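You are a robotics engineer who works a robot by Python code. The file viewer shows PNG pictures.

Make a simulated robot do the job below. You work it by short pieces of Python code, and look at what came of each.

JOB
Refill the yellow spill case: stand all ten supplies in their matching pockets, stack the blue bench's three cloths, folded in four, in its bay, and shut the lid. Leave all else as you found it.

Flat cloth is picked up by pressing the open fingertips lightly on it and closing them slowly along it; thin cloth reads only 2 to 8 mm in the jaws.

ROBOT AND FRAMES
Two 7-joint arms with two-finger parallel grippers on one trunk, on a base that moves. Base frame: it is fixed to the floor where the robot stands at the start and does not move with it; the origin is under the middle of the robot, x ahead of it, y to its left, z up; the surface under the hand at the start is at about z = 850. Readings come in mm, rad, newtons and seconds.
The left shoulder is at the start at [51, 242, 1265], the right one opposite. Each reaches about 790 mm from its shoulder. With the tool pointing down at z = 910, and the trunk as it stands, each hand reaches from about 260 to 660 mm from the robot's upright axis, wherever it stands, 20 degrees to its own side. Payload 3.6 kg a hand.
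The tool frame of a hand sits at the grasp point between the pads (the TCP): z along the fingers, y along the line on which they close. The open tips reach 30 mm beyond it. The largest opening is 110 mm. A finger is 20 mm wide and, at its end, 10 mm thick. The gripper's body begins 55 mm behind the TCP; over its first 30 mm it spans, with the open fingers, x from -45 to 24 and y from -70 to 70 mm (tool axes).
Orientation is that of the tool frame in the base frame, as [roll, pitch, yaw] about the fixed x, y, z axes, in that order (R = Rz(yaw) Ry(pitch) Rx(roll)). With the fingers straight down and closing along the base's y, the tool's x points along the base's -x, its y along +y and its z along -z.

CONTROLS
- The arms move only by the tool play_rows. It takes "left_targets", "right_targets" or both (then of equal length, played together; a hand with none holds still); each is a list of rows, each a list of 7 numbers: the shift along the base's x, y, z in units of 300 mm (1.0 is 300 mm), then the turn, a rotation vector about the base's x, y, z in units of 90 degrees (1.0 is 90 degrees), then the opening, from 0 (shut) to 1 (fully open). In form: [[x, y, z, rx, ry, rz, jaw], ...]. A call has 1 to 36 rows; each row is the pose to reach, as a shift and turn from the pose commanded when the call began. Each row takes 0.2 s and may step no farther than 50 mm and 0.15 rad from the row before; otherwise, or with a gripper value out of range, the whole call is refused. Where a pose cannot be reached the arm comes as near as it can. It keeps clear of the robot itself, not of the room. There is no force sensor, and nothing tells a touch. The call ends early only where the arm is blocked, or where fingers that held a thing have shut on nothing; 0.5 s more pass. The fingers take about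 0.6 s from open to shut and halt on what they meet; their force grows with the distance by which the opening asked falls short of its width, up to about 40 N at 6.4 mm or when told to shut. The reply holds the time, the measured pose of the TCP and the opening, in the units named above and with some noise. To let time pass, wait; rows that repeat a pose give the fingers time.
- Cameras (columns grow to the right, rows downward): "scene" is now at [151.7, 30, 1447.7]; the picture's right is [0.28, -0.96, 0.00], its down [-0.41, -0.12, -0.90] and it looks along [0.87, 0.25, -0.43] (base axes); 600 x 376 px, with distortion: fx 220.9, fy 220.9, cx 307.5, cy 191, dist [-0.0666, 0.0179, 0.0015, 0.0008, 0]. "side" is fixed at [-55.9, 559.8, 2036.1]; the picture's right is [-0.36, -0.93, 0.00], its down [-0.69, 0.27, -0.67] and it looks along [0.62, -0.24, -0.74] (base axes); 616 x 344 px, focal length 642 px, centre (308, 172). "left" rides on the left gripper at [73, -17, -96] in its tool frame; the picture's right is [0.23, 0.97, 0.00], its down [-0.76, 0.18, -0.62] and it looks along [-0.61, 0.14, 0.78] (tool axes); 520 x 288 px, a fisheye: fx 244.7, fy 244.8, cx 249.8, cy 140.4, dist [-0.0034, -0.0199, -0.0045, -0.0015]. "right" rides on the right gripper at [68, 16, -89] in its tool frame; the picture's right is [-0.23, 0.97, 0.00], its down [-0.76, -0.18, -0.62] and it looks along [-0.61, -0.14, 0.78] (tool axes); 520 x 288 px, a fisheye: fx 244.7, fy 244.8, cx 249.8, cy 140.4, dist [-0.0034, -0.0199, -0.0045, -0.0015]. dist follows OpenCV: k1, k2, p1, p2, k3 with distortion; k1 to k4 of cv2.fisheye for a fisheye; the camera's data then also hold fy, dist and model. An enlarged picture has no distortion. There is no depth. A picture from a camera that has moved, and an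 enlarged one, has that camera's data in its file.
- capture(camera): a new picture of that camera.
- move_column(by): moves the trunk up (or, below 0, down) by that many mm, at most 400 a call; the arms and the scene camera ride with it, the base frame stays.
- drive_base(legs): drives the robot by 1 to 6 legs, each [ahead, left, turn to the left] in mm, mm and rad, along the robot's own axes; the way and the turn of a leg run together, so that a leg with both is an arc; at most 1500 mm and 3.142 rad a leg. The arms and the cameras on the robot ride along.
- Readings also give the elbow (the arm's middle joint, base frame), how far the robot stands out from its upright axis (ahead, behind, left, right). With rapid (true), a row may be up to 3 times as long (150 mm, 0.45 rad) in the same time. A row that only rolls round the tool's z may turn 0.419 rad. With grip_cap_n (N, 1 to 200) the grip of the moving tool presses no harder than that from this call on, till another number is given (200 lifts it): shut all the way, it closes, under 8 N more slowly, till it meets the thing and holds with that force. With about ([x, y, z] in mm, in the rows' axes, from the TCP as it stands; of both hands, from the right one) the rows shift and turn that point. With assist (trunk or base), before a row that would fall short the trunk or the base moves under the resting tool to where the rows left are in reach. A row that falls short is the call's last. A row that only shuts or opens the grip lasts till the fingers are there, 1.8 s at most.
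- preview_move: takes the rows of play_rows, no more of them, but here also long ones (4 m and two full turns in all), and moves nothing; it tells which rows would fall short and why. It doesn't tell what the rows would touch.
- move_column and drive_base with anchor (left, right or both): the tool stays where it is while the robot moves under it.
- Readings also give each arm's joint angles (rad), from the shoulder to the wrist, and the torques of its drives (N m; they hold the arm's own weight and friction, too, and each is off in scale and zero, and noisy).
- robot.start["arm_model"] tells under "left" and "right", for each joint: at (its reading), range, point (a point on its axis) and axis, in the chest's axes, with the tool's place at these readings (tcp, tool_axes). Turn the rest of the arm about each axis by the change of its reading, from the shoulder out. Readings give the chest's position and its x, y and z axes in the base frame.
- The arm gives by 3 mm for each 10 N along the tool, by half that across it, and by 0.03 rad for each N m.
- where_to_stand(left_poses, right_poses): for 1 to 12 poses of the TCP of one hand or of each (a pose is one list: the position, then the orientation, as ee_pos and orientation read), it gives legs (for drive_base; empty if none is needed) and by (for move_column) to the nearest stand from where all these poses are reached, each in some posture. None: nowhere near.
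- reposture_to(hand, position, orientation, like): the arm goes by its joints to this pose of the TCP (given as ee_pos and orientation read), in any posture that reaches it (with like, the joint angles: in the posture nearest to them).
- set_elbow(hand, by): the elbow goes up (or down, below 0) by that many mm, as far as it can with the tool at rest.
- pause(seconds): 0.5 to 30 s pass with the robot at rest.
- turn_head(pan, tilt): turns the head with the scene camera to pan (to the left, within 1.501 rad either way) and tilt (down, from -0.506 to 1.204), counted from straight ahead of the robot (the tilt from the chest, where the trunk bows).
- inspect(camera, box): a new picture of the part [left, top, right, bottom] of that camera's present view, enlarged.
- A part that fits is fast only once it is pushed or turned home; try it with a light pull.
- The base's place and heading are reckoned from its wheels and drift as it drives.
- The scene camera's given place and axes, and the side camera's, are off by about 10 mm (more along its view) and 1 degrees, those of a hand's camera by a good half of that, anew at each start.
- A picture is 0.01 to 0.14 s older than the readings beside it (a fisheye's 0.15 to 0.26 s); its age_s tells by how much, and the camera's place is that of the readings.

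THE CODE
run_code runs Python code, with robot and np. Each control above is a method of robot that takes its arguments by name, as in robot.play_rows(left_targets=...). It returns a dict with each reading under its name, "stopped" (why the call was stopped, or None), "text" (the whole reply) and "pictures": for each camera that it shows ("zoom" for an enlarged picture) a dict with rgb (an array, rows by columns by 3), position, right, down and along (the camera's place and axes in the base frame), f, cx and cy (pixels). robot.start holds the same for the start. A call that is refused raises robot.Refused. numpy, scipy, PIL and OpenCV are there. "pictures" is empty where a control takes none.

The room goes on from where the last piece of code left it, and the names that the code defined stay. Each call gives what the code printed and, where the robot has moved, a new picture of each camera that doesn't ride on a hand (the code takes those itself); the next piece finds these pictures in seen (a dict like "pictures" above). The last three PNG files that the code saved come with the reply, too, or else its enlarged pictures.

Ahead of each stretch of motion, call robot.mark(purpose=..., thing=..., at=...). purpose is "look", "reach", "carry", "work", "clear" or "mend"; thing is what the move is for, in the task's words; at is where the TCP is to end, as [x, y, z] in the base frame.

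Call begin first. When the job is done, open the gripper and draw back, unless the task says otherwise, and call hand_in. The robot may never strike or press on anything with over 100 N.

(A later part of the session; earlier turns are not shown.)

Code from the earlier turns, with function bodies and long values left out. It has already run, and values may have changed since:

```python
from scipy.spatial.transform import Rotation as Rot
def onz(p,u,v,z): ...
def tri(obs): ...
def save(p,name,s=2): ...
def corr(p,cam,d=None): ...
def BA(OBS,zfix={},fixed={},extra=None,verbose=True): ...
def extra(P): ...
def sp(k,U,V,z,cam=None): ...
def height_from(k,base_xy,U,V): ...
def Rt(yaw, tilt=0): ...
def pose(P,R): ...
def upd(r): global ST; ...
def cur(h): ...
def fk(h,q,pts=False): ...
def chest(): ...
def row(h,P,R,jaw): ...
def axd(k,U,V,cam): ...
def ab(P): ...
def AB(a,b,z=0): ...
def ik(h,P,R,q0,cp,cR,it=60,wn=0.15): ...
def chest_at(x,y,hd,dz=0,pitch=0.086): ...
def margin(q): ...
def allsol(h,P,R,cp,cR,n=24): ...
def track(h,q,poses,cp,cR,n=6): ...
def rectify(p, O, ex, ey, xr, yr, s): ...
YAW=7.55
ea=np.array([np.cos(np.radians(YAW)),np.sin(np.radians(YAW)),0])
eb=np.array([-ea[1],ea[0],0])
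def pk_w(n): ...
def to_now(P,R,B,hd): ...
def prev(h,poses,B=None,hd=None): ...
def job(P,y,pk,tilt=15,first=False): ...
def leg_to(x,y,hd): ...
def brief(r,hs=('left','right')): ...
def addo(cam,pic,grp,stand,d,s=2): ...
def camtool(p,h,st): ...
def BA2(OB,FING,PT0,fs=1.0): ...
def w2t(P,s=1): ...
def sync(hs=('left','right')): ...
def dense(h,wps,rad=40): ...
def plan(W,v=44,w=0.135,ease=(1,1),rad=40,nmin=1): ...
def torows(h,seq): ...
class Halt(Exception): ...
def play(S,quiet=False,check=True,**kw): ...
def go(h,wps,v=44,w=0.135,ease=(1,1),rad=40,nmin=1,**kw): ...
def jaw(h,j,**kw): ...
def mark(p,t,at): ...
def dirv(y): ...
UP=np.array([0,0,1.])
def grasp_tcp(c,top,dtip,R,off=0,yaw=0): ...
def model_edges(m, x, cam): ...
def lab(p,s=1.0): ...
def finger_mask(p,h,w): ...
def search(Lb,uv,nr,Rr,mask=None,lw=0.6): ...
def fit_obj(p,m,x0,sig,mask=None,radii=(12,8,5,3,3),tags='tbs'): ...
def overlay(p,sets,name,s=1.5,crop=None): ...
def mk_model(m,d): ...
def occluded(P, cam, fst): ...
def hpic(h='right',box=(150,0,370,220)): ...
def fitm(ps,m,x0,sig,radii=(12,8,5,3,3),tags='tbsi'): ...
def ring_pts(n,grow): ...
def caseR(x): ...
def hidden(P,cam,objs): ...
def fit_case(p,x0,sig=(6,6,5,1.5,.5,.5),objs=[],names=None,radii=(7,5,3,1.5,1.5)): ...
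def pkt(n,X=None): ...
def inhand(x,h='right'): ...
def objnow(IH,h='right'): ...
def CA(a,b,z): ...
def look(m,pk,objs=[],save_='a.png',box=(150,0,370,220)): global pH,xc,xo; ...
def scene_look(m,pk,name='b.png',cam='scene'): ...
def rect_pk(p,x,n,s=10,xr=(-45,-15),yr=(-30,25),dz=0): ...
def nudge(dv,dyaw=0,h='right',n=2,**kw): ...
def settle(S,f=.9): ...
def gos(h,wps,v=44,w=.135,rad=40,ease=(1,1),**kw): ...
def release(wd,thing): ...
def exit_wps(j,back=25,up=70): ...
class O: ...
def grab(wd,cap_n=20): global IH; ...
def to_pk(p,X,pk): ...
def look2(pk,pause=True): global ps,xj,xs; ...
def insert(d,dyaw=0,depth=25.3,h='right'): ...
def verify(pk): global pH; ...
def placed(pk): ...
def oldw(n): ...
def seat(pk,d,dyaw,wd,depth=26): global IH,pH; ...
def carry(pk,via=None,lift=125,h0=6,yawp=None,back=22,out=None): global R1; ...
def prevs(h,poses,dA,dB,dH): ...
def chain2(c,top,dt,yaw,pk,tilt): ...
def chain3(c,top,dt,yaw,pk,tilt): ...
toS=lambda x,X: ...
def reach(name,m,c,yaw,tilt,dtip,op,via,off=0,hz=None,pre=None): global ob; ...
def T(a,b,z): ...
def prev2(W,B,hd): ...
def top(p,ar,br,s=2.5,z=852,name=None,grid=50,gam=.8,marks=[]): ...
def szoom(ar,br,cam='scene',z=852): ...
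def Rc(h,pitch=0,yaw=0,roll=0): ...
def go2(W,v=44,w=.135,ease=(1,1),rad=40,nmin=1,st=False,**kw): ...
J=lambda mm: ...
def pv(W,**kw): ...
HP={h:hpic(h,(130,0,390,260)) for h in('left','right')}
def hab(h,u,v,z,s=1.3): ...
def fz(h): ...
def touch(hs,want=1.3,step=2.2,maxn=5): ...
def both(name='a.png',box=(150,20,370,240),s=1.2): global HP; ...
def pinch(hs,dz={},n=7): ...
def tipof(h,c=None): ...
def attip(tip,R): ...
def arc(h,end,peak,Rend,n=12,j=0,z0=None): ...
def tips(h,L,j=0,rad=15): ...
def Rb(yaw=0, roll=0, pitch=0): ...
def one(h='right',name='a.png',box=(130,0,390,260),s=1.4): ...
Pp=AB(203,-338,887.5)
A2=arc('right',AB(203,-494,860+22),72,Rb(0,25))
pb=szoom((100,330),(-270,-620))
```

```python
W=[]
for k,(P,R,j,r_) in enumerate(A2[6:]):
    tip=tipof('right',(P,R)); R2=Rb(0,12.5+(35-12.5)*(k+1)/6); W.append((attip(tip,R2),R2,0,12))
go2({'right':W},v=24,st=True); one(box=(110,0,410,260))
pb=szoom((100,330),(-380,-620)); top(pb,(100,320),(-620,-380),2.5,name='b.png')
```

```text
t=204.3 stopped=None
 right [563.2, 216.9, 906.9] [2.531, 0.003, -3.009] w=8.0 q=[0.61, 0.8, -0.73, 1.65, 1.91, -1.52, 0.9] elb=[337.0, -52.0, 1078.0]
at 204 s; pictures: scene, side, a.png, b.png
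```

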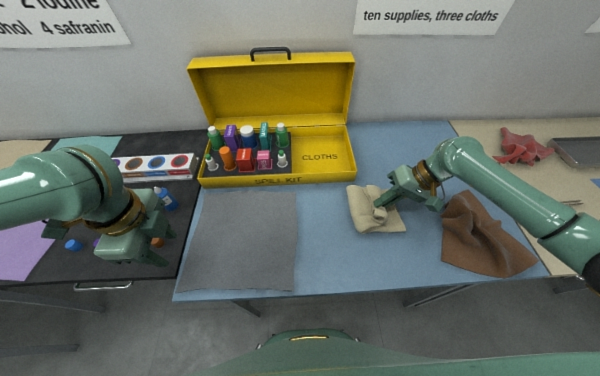

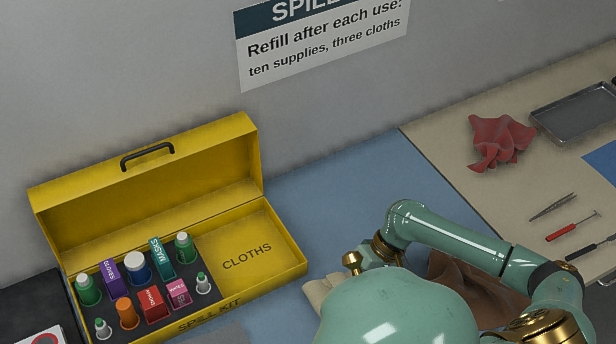

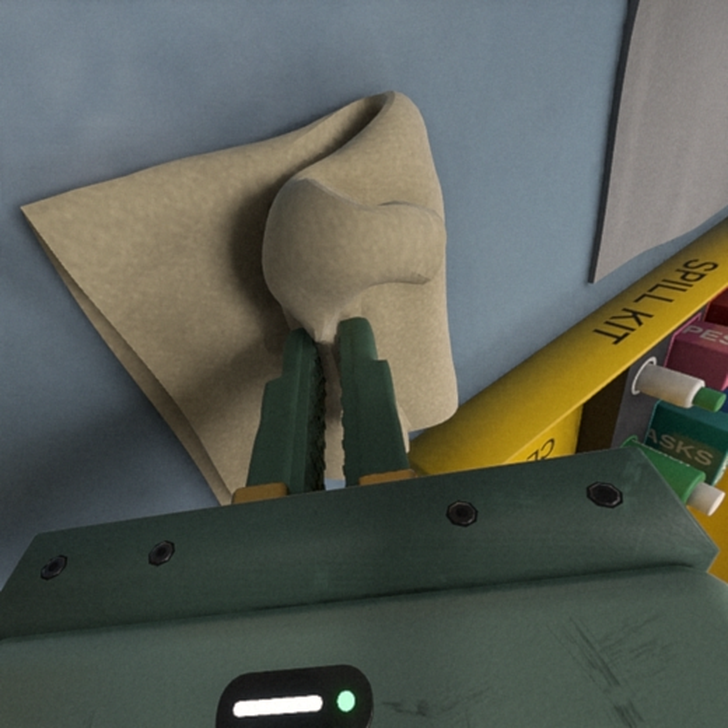

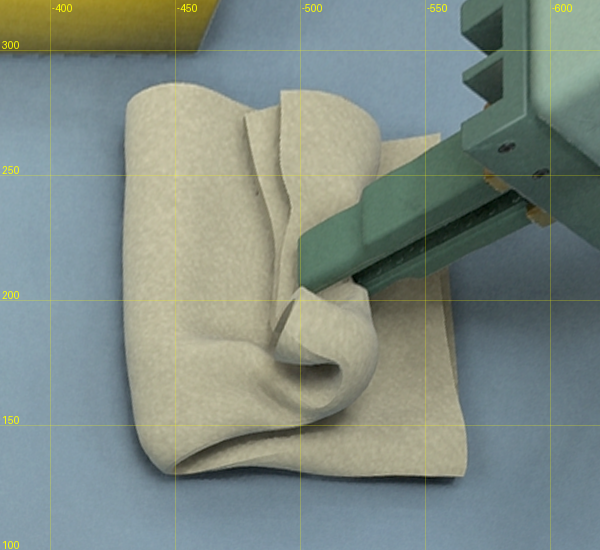

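```python
mark('clear','beige cloth',AB(203,-520,985))
S={'right':[(attip(AB(203,b,860+z),Rb(0,r_)),Rb(0,r_),J(w)) for b,z,r_,w in[(-499,23,35,20),(-508,28,33,38),(-521,34,29,52),(-532,48,23,56),(-530,75,16,58),(-515,100,8,60)]]}
play(S); upd(robot.pause(seconds=.5)); one(box=(110,0,410,260))
pb=szoom((100,330),(-380,-620)); top(pb,(100,320),(-620,-380),2.5,name='b.png')
```

```text
t=206.0 stopped=None
 right [564.6, 209.4, 990.7] [3.006, -0.002, -3.014] w=60.0 q=[1.02, 0.83, -1.02, 1.87, 1.94, -2.0, 1.57] elb=[395.0, -46.0, 1141.0]
at 206 s; pictures: scene, side, a.png, b.png
```

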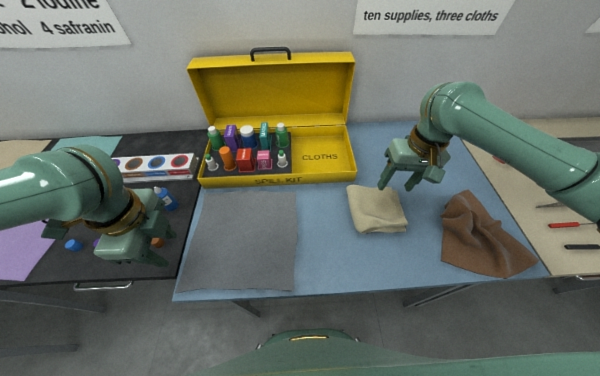

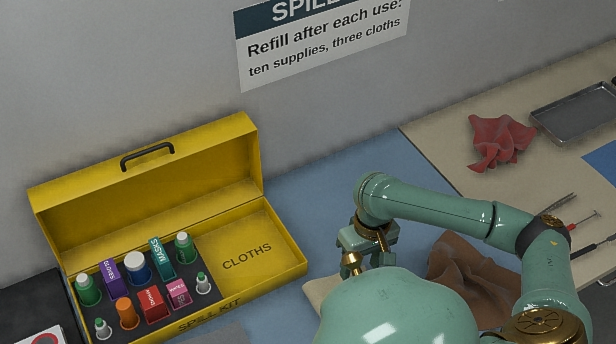

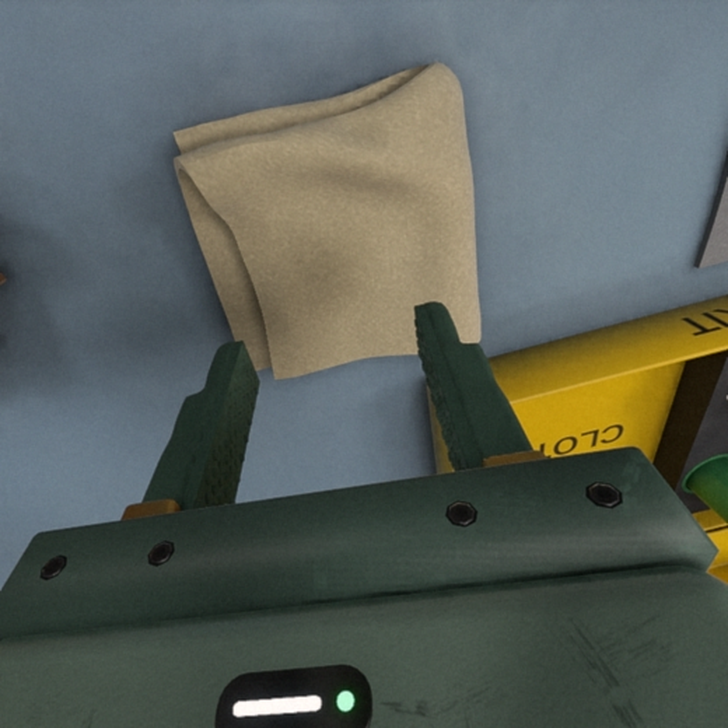

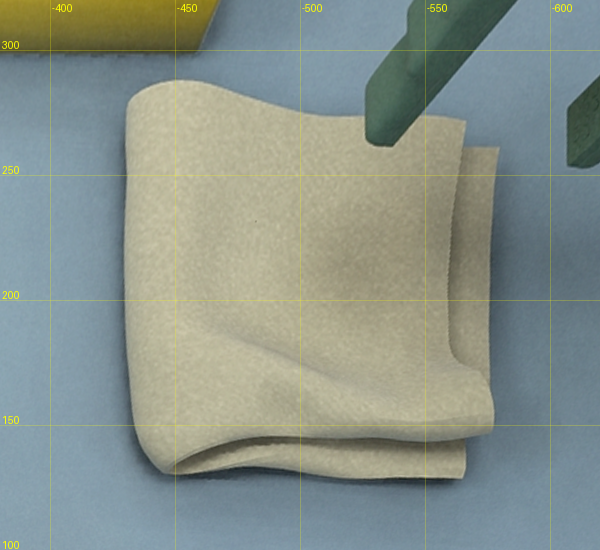

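```python
print([hab('right',u,v,z,1.4) for u,v,z in[(470,150,862),(478,300,862),(440,63,860),(174,132,855),(275,378,866)]])
Pp=AB(208,-422-7-35,895); mark('reach','beige cloth',Pp)
go('right',[(AB(207,-472,950),Rb(),J(70),20),(Pp+UP*14,Rb(),J(70),5),(Pp,Rb(),J(70))],v=26,quiet=True)
touch(['right'],want=2.3,step=2.5); one(box=(130,0,390,240))
```

```text
[array([ 172.3, -424.5]), array([ 254.5, -422.1]), array([ 134.8, -436.2]), array([ 132.3, -560. ]), array([ 268.6, -554. ])]
{'right': (np.float64(895.0), np.float64(1.7), [11.6, 1.3, 4.9, 2.7])}
{'right': (np.float64(893.6), np.float64(2.3), [11.4, 0.3, 4.5, 3.7])}
{'right': (np.float64(892.2), np.float64(2.3), [9.9, 0.2, 3.4, 3.0])}
{'right': (np.float64(890.8), np.float64(3.2), [10.5, 0.2, 3.8, 2.6])}
at 209 s; pictures: scene, side, a.png
```

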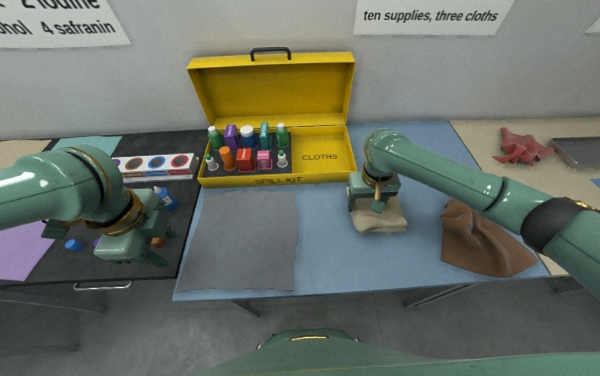

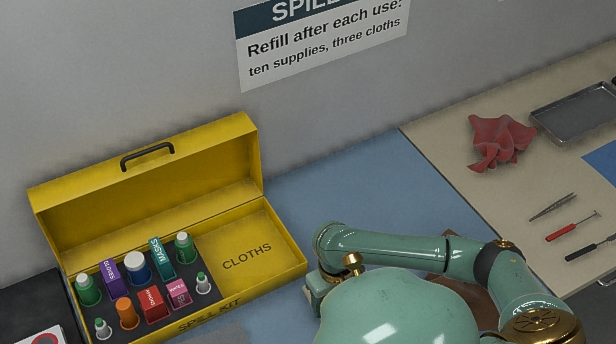

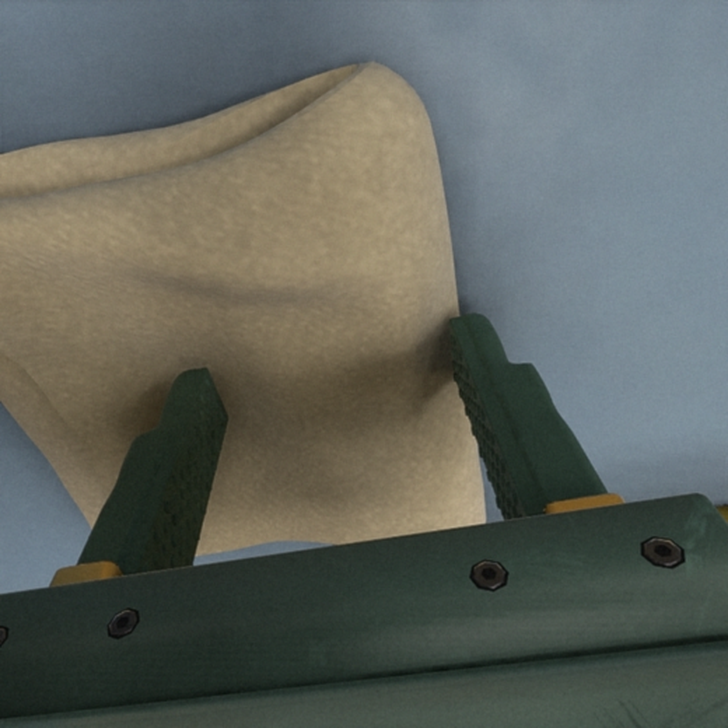

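```python
pinch(['right'],n=9); one(box=(130,0,390,240))
pb=szoom((100,330),(-380,-620)); save(pb,'b.png',1.3)
```

```text
t=212.8 stopped=None
 right [562.1, 265.1, 895.2] [-3.14, 0.002, -3.006] w=16.7 q=[0.92, 0.58, -1.14, 1.69, 1.62, -1.97, 1.6] elb=[407.0, 21.0, 1090.0]
at 213 s; pictures: scene, side, a.png, b.png
```

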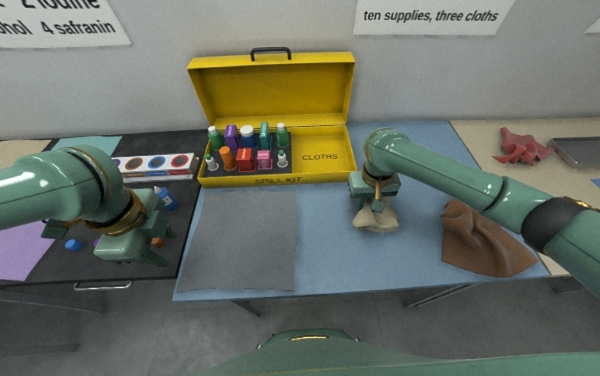

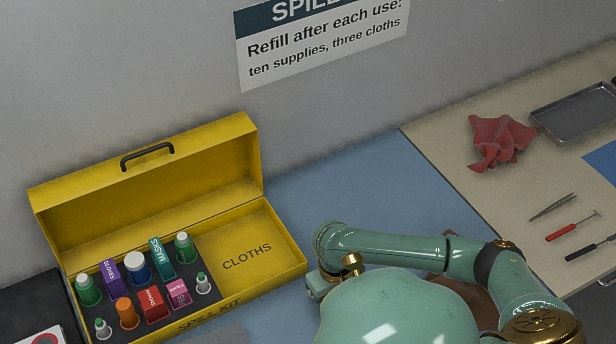

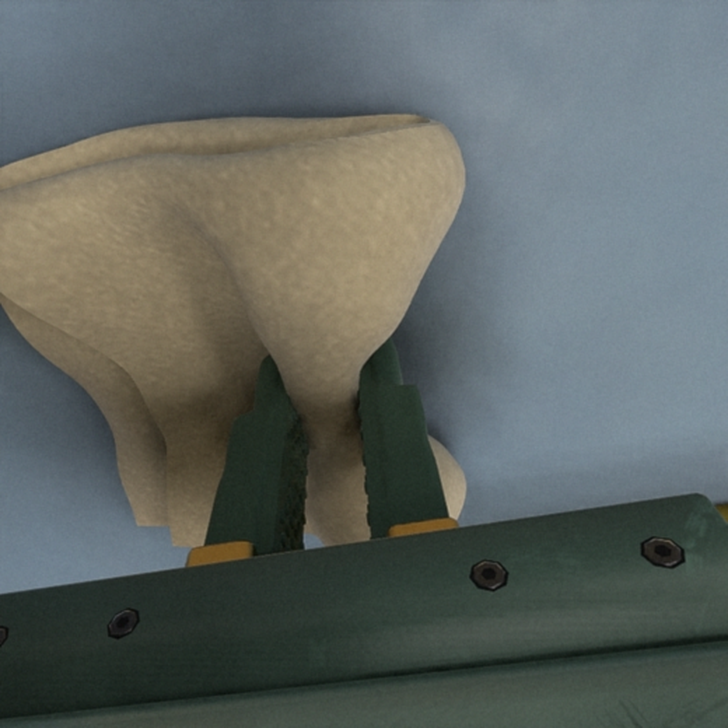

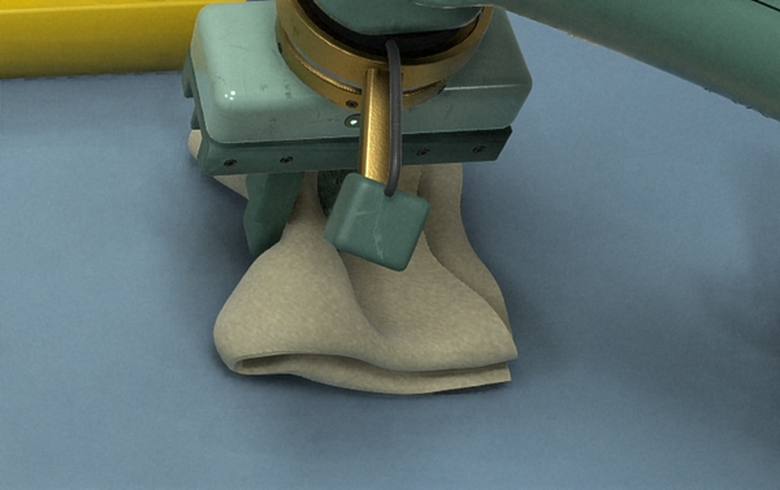

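```python
mark('carry','beige cloth',AB(380,-362,900))
t0=tipof('right')
go2({'right':[(attip(t0+UP*70,Rb()),Rb(),0,30),(attip(AB(245,-440,985),Rb(35)),Rb(35),0,50),(attip(AB(350,-375,990),Rc('right',12,-10)),Rc('right',12,-10),0,30),(attip(AB(388,-362,965),Rc('right',16)),Rc('right',16),0)]},v=36,st=True)
upd(robot.pause(seconds=.5)); one(box=(100,0,420,260))
pb=szoom((290,540),(-250,-480),z=900); save(pb,'b.png',1.3)
pb=szoom((290,540),(-250,-480),'side',z=900); save(pb,'c.png',1.3)
```

```text
t=216.4 stopped=None
 right [718.3, 388.5, 994.7] [-2.867, 0.0, -1.442] w=14.8 q=[1.22, 0.08, -0.99, 1.01, 1.31, -1.86, -0.25] elb=[464.0, 178.0, 1147.0]
at 217 s; pictures: scene, side, a.png, b.png, c.png
```

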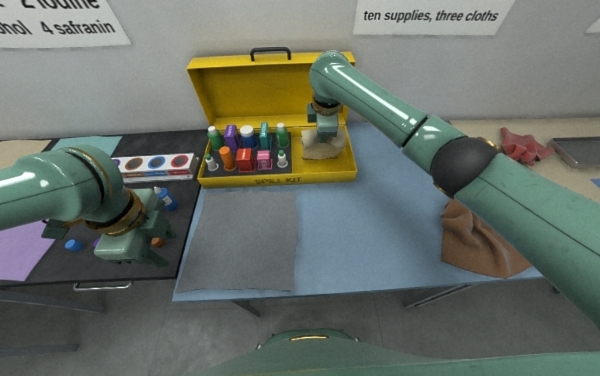

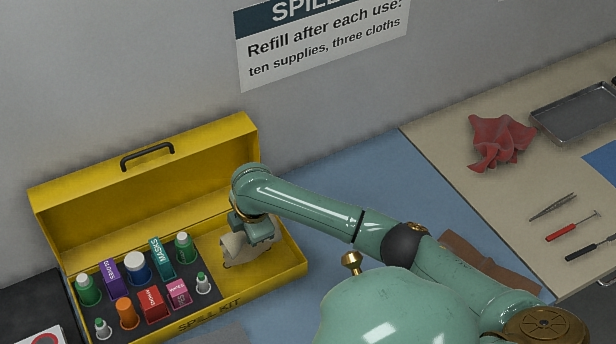

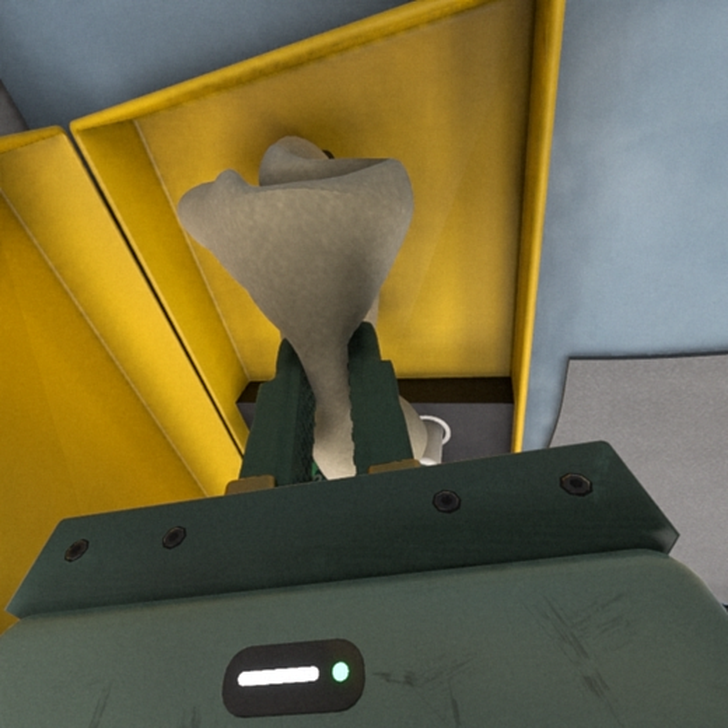

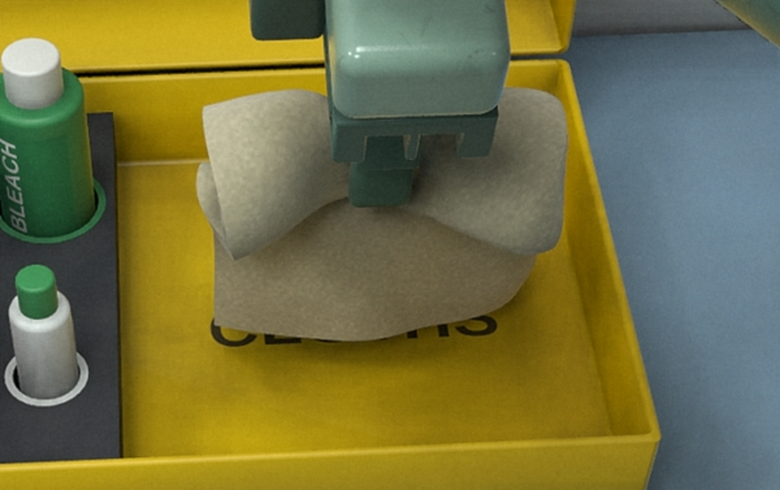

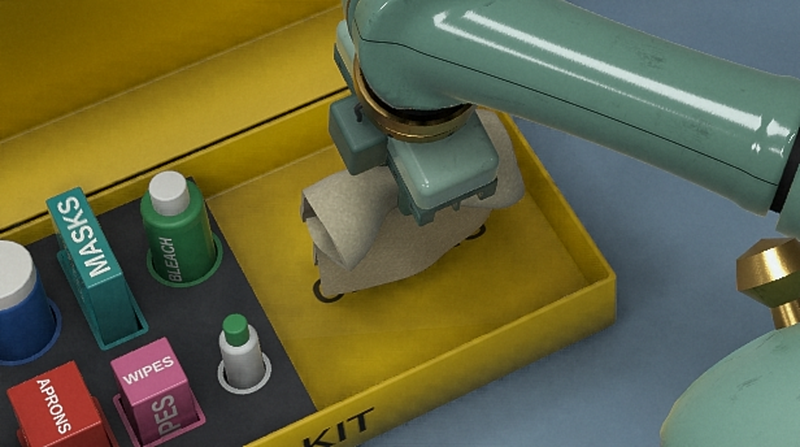

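```python
p1=szoom((290,540),(-250,-480),z=900); p2=szoom((290,540),(-250,-480),'side',z=900)
def tri2(u1,u2,s=1.3):
    X,e=tri([(p1,u1[0]/s,u1[1]/s),(p2,u2[0]/s,u2[1]/s)]); return ab(X),X[2].round(1),e
print('case FR top',tri2((659,438),(617,274)),'wR cap',tri2((36,278),(236,323)))
print('low left corner',tri2((214,326),(323,292)),'top left far',tri2((204,107),(301,192)),'spine left',tri2((235,258),(350,270)),'finger',ab(onz(p1,380/1.3,206/1.3,963)))
p=HP['right']
print('bay walls (hand frame)',[hab('right',u,v,z,1.4) for u,v,z in[(78,128,899),(518,380,899),(536,10,899),(380,22,899),(133,121,857),(400,403,886)]])
# lowest edge: scene ray against hand ray
for uh,us in[((290,137),(500,312)),((330,152),(400,338)),((378,320),(214,326))]:
    X,e=tri([(p,uh[0]/1.4,uh[1]/1.4),(p1,us[0]/1.3,us[1]/1.3)]); print(ab(X),X[2].round(),e)
```

```text
case FR top (array([ 323.4, -468.8]), np.float64(871.3), [0.1, 0.1]) wR cap (array([ 368.8, -245.9]), np.float64(921.9), [0.3, 0.3])
low left corner (array([ 409.5, -310.2]), np.float64(852.0), [1.2, 1.2]) top left far (array([ 406.5, -307.6]), np.float64(962.7), [0.4, 0.4]) spine left (array([ 364.6, -316.1]), np.float64(931.0), [0.0, 0.0]) finger [ 352.9 -364.1]
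bay walls (hand frame) [array([ 518.9, -454.8]), array([ 313.6, -296.5]), array([ 317. , -446.4]), array([ 366.9, -456. ]), array([ 519.5, -453.1]), array([ 383.3, -267.8])]
[ 439.4 -428.3] 823.0 [3.7, 3.7]
[ 428. -400.] 811.0 [12.5, 12.5]
[ 399.8 -311.8] 857.0 [4.1, 4.1]
at 217 s; pictures: 459_zoom.png, 461_zoom.png
```

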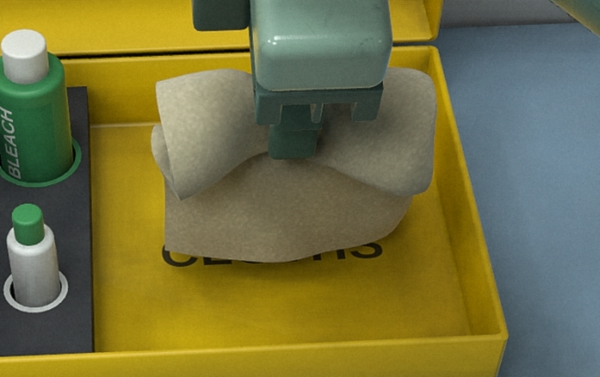

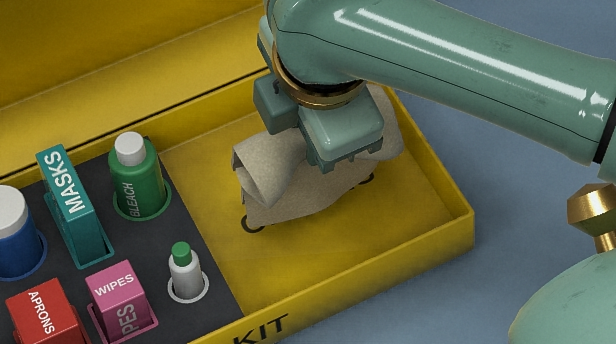

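```python
W={'right':tips('right',[(430,-364,962,Rc('right',30)),(466,-364,950,Rc('right',42))])}
print(pv(W,v=24))
go2(W,v=24,st=True); upd(robot.pause(seconds=.5)); one(box=(100,0,420,260))
pb=szoom((290,540),(-250,-480),z=900); save(pb,'b.png',1.2)
```

```text
(5, 'every row is in reach')
t=218.5 stopped=None
 right [784.5, 395.1, 972.1] [-2.414, -0.003, -1.435] w=14.4 q=[1.16, 0.1, -1.13, 0.97, 0.76, -1.26, -0.34] elb=[456.0, 172.0, 1128.0]
at 219 s; pictures: scene, side, a.png, b.png
```

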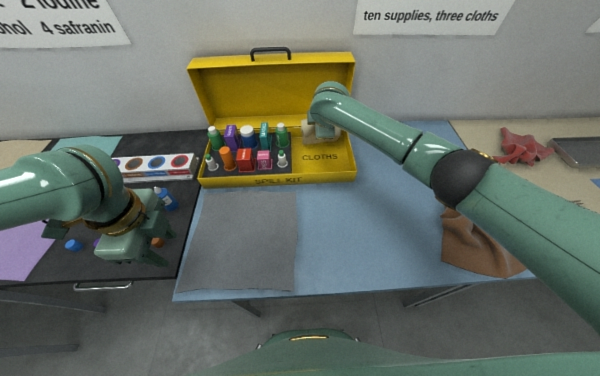

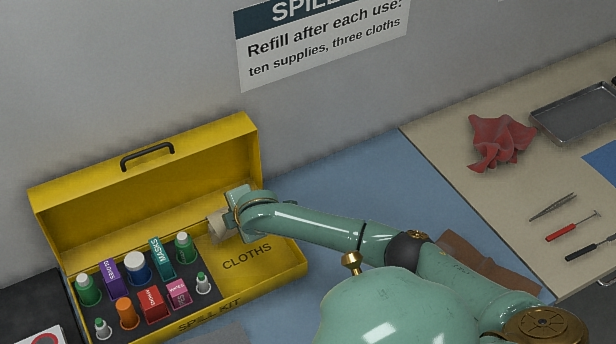

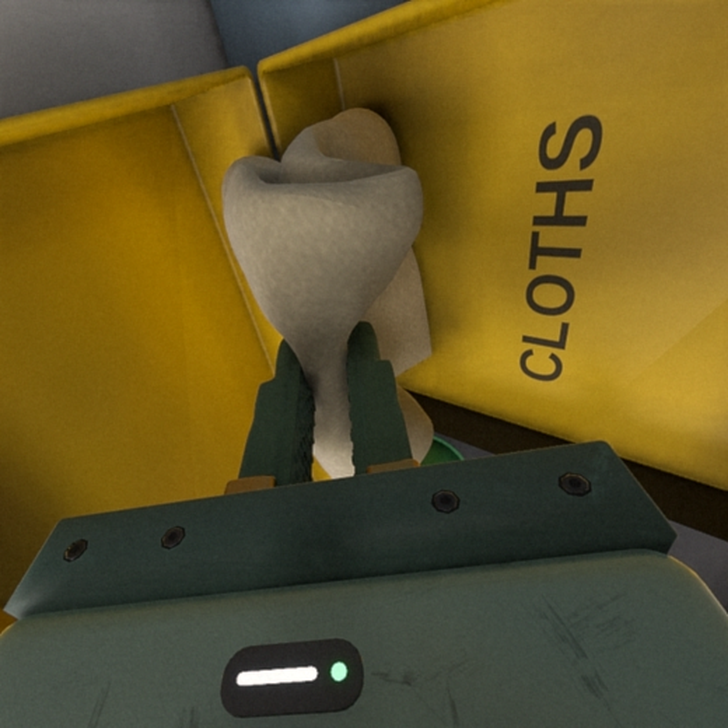

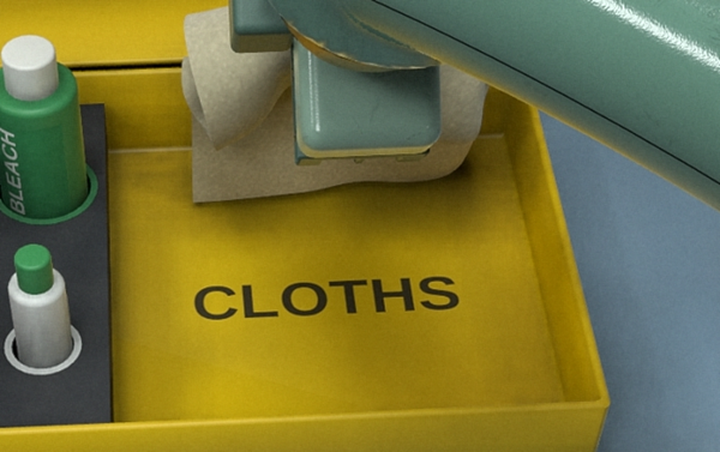

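```python
p=HP['right']
# offset of the scene camera against this hand pose, from the letters and the foam's corner
for uh,us,z in[((558,372),(196,312),857),((566,120),(458,300),857),((344,108),(505,135),857)]:
    A_=onz(p,uh[0]/1.4,uh[1]/1.4,z); B_=onz(pb,us[0]/1.2,us[1]/1.2,z-5); print(ab(A_),ab(B_))
q=dict(pb); q['position']=pb['position']+ea*9+eb*5+UP*5
for uh,us in[((431,356),(193,203)),((392,128),(455,172))]:
    X,e=tri([(p,uh[0]/1.4,uh[1]/1.4),(q,us[0]/1.2,us[1]/1.2)]); print(ab(X),X[2].round(),e)
```

```text
[ 408.5 -309.5] [ 402.  -308.3]
[ 418.9 -417.2] [ 401.9 -421.7]
[ 520.  -435.4] [ 505.9 -458.2]
[ 476.8 -304.4] 861.0 [1.8, 1.8]
[ 490.  -425.1] 860.0 [1.4, 1.4]
at 219 s; pictures: none, as the robot has not moved
```

```python
mark('carry','beige cloth',AB(393,-364,901))
go2({'right':tips('right',[(446,-364,937,Rc('right',38)),(425,-364,916,Rc('right',31)),(409,-364,894,Rc('right',23)),(400,-364,873,Rc('right',17))])},v=20,st=True)
one(name='c.png',box=(100,0,420,260),s=1.1)
mark('clear','beige cloth',AB(370,-364,1000))
S={'right':[(attip(AB(a,-364,z),Rc('right',p_)),Rc('right',p_),J(w)) for a,z,p_,w in[(398,876,17,32),(394,881,16,50),(390,887,16,64),(386,905,16,68),(380,940,16,68),(365,975,14,68)]]}
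play(S); upd(robot.pause(seconds=.5)); one(box=(100,0,420,260))
pb=szoom((290,540),(-250,-480),z=900); save(pb,'b.png',1.2)
```

```text
t=220.6 stopped=None
 right [730.5, 388.8, 904.0] [-2.835, 0.005, -1.44] w=14.1 q=[1.14, -0.0, -1.04, 0.74, 1.1, -1.49, -0.48] elb=[449.0, 201.0, 1124.0]
t=222.3 stopped=None
 right [697.2, 384.1, 1004.1] [-2.897, -0.002, -1.435] w=68.0 q=[1.17, 0.1, -0.94, 1.14, 1.37, -2.02, -0.15] elb=[460.0, 167.0, 1135.0]
at 223 s; pictures: scene, side, c.png, a.png, b.png
```

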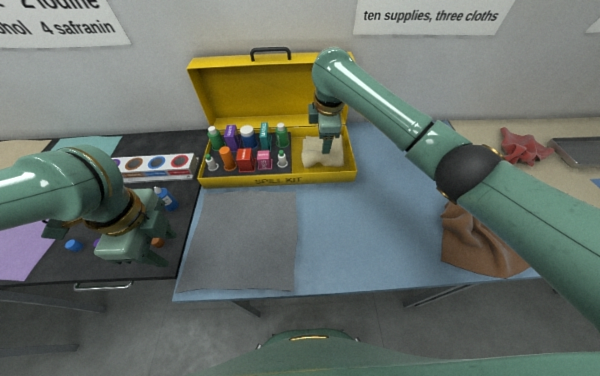

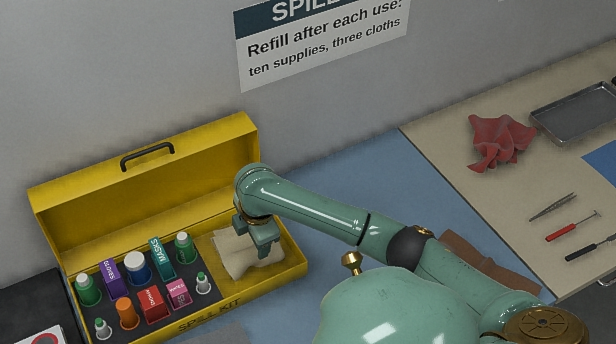

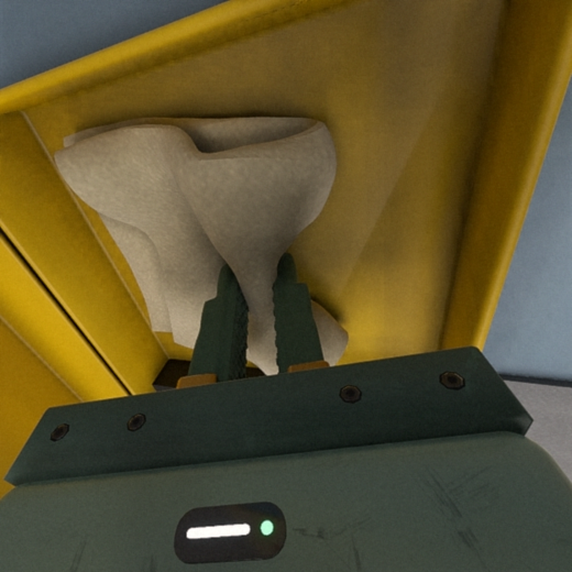

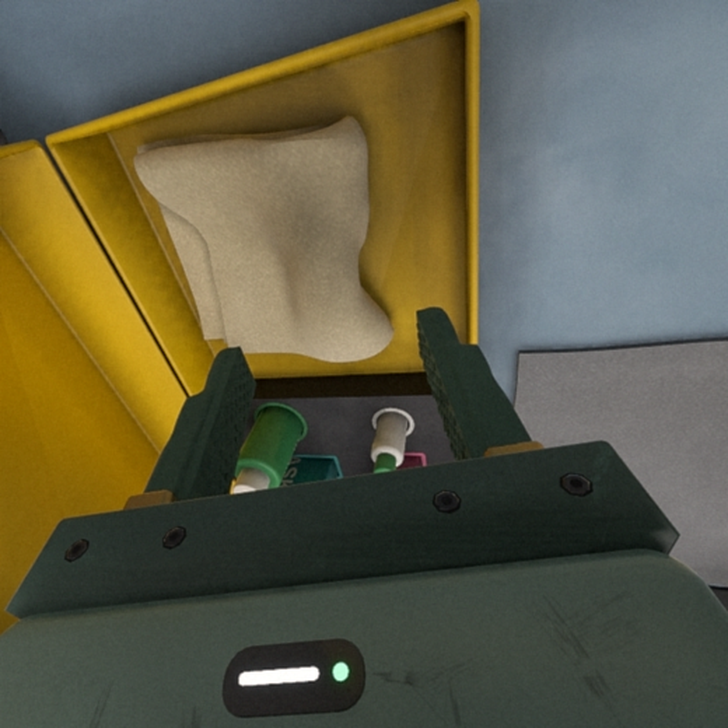

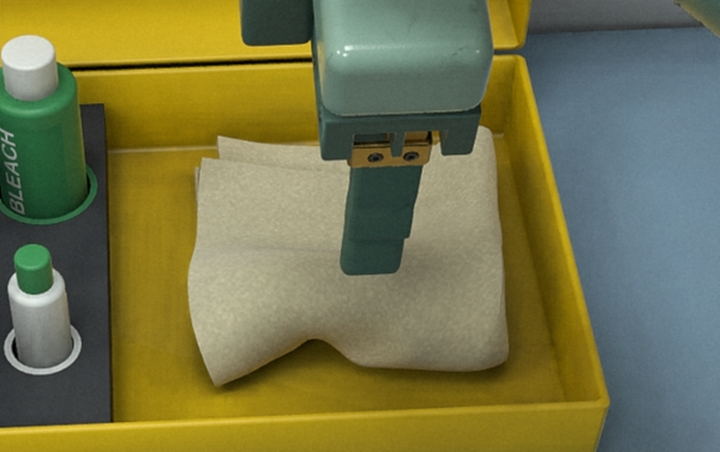

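```python
one(box=(130,30,300,200),s=1.6)
p2=szoom((320,520),(-280,-450),'side',z=870); save(p2,'b.png',1.6)
```

```text
at 223 s; pictures: a.png, b.png
```

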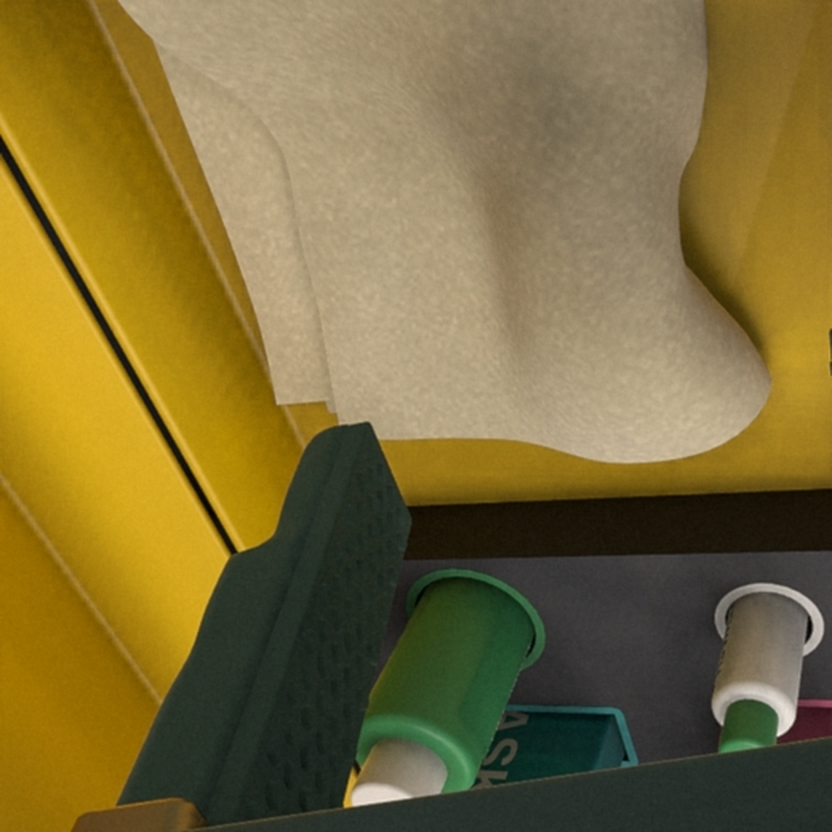

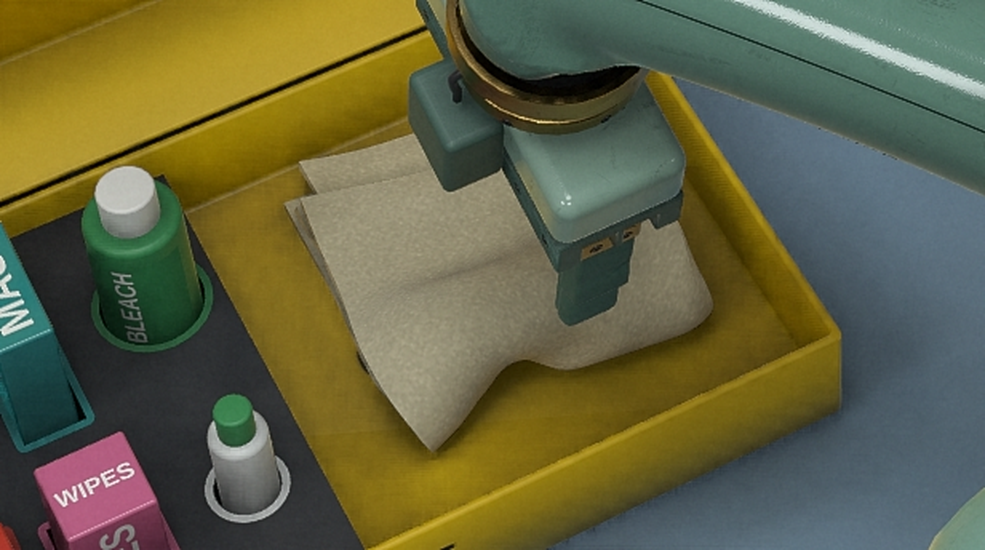

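```python
one(box=(100,0,420,260),name='c.png',s=.7); p=HP['right']
q=dict(pb); q['position']=pb['position']+ea*9+eb*5+UP*5
for uh,us in[((358,265),(315,338)),((390,335),(218,386)),((352,118),(503,362)),((203,338),(218,137)),((226,346),(202,158))]:
    X,e=tri([(p,uh[0]/1.4,uh[1]/1.4),(q,us[0]/1.2,us[1]/1.2)]); print(ab(X),X[2].round(),e)
```

```text
[ 378.7 -354.2] 869.0 [3.6, 3.6]
[ 361.5 -308.6] 868.0 [2.4, 2.4]
[ 367.9 -429.6] 864.0 [0.8, 0.8]
[ 505.1 -317.8] 873.0 [0.9, 0.9]
[ 487.5 -310.1] 875.0 [0.1, 0.1]
at 223 s; pictures: c.png
```

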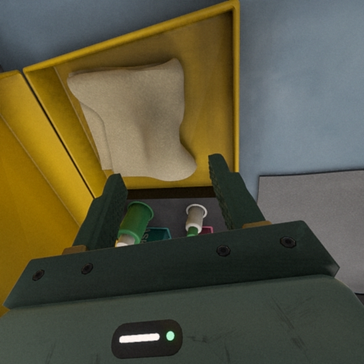

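```python
mark('mend','beige cloth',AB(372,-356,901))
R=Rc('right',20)
go2({'right':[(attip(AB(408,-356,925),R),R,J(4),15),(attip(AB(406,-356,876),R),R,J(4),5)]},v=22,quiet=True)
go2({'right':[(attip(AB(382,-356,874),R),R,J(4),0)]},v=9,nmin=3); one(name='c.png',box=(100,0,420,260),s=1.1)
mark('clear','beige cloth',AB(300,-380,1030))
go2({'right':[(attip(AB(378,-356,930),R),R,J(10),20),(attip(AB(330,-370,990),Rc('right',10)),Rc('right',10),J(47))]},v=36,st=True)
upd(robot.pause(seconds=.5)); one(box=(60,0,340,240),s=1.3)
pb=szoom((290,540),(-250,-480),z=900); save(pb,'b.png',1.2)
```

```text
t=225.6 stopped=None
 right [710.7, 394.3, 906.2] [-2.786, -0.002, -1.44] w=3.8 q=[1.06, 0.06, -1.03, 0.96, 1.03, -1.57, -0.35] elb=[441.0, 181.0, 1103.0]
t=227.0 stopped=None
 right [665.0, 373.5, 1019.8] [-2.965, -0.002, -1.436] w=47.5 q=[1.16, 0.17, -0.94, 1.31, 1.58, -2.22, 0.05] elb=[461.0, 148.0, 1133.0]
at 228 s; pictures: scene, side, c.png, a.png, b.png
```

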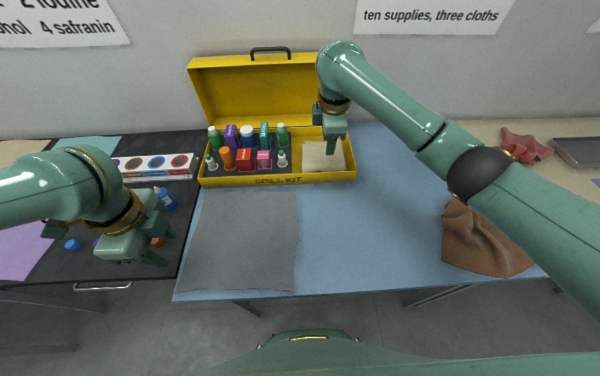

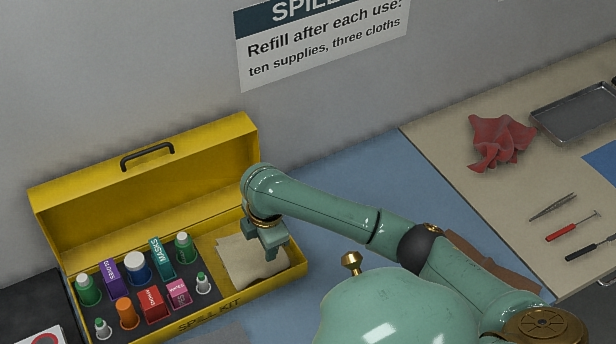

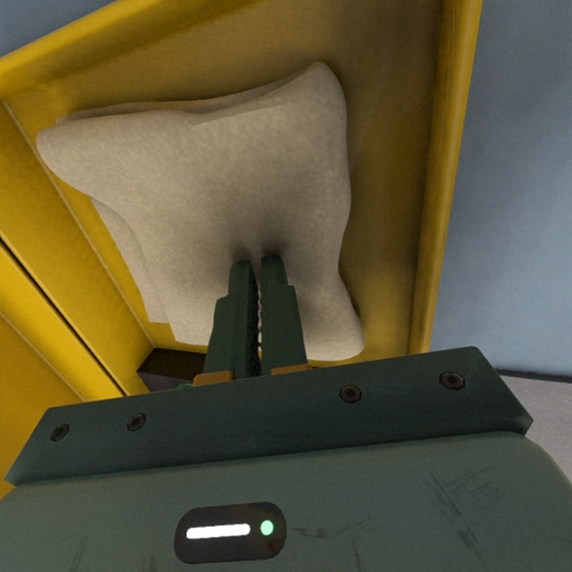

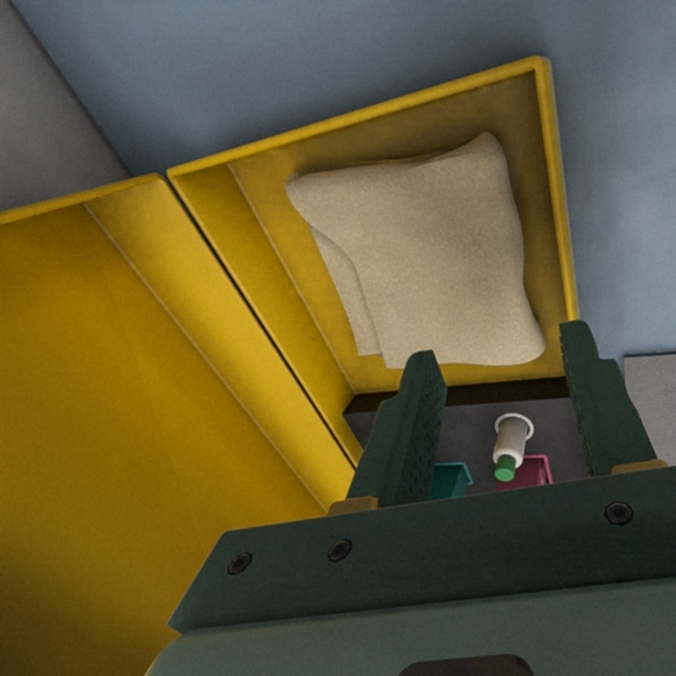

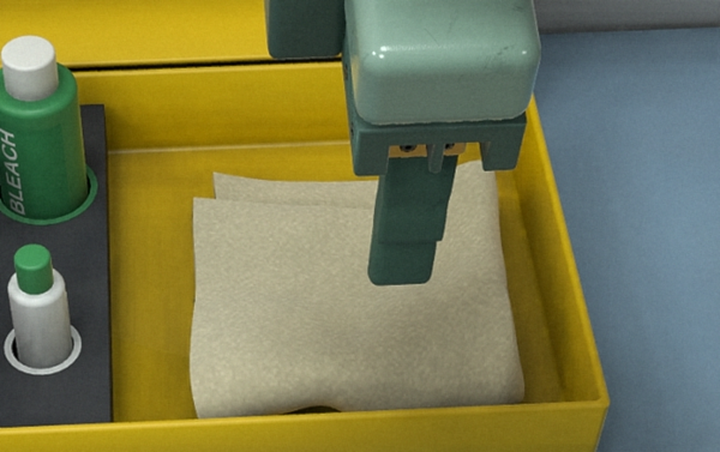

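```python
GY=-2.2
mark('reach','grey cloth',AB(37,-241,882))
go2({'left':[(AB(60,-30,990),Rc('left',0,GY),J(47)),(AB(42,-29,955),Rc('left',0,GY),J(47),20),(AB(39,-29,922),Rc('left',0,GY),J(47))],
     'right':[(AB(150,-300,1000),Rc('right',0,GY),J(47)),(AB(48,-245,962),Rc('right',0,GY),J(47),25),(AB(37,-241,922),Rc('right',0,GY),J(47))]},st=True)
upd(robot.pause(seconds=.5))
HP={h:hpic(h,(130,0,390,260)) for h in('left','right')}
A=top(HP['left'],(-20,90),(-80,25),4,z=855,grid=20); B_=top(HP['right'],(-20,90),(-295,-190),4,z=856,grid=20)
save(np.hstack([np.array(A),np.array(B_)]),'a.png',1)
```

```text
t=230.1 stopped=None
 left [337.7, 673.1, 922.6] [3.141, 0.002, 1.663] w=47.1 q=[0.95, 1.2, -1.44, 2.4, 1.51, -1.67, 0.13] elb=[187.0, 912.0, 1178.0]
 right [362.1, 463.0, 922.5] [-3.141, 0.002, -1.477] w=47.5 q=[0.95, 0.06, -1.47, 1.88, 1.71, -2.27, 0.98] elb=[412.0, 182.0, 1064.0]
at 231 s; pictures: scene, side, a.png
```

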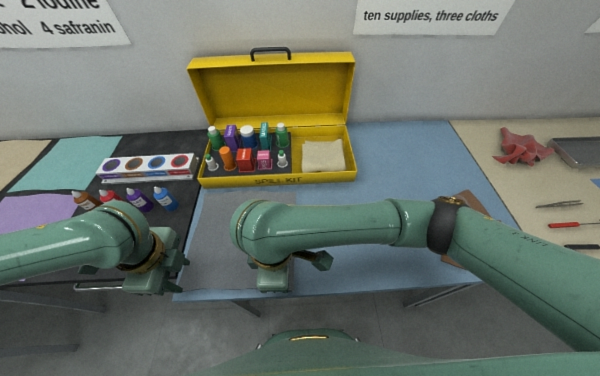

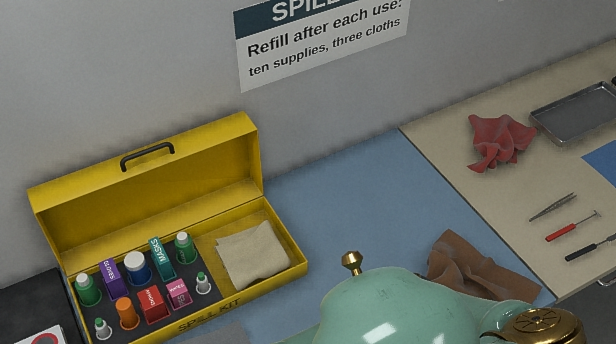

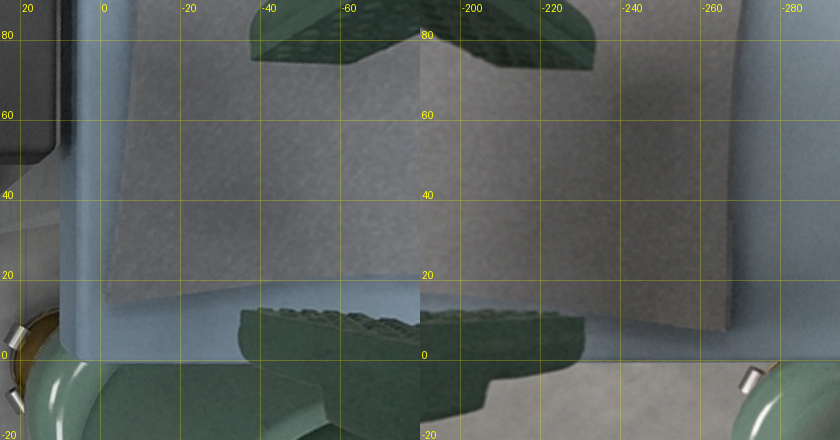

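```python
PL,PR=AB(45.5,-30,883),AB(37,-242,884)
go2({'left':[(PL+UP*14,Rc('left',0,GY),J(47),5),(PL,Rc('left',0,GY),J(47))],'right':[(PR+UP*14,Rc('right',0,GY),J(47),5),(PR,Rc('right',0,GY),J(47))]},v=16,quiet=True)
touch(['left','right'],want=1.6)
pinch(['left','right']); both(s=1.0)
pb=szoom((-20,330),(20,-300)); top(pb,(150,320),(-310,20),2,name='b.png')
```

```text
{'left': (np.float64(883.0), np.float64(2.3), [4.9, 7.1, 3.1, 2.2]), 'right': (np.float64(884.0), np.float64(2.2), [7.9, -3.8, 4.3, 4.2])}
t=239.6 stopped=None
 left [343.9, 673.1, 885.2] [3.135, 0.007, 1.66] w=6.1 q=[0.87, 1.16, -1.46, 2.29, 1.39, -1.58, 0.06] elb=[191.0, 906.0, 1160.0]
 right [362.9, 462.2, 886.1] [3.138, 0.004, -1.475] w=6.5 q=[0.84, 0.07, -1.46, 1.81, 1.56, -2.21, 0.85] elb=[390.0, 176.0, 1039.0]
at 240 s; pictures: scene, side, a.png, b.png
```

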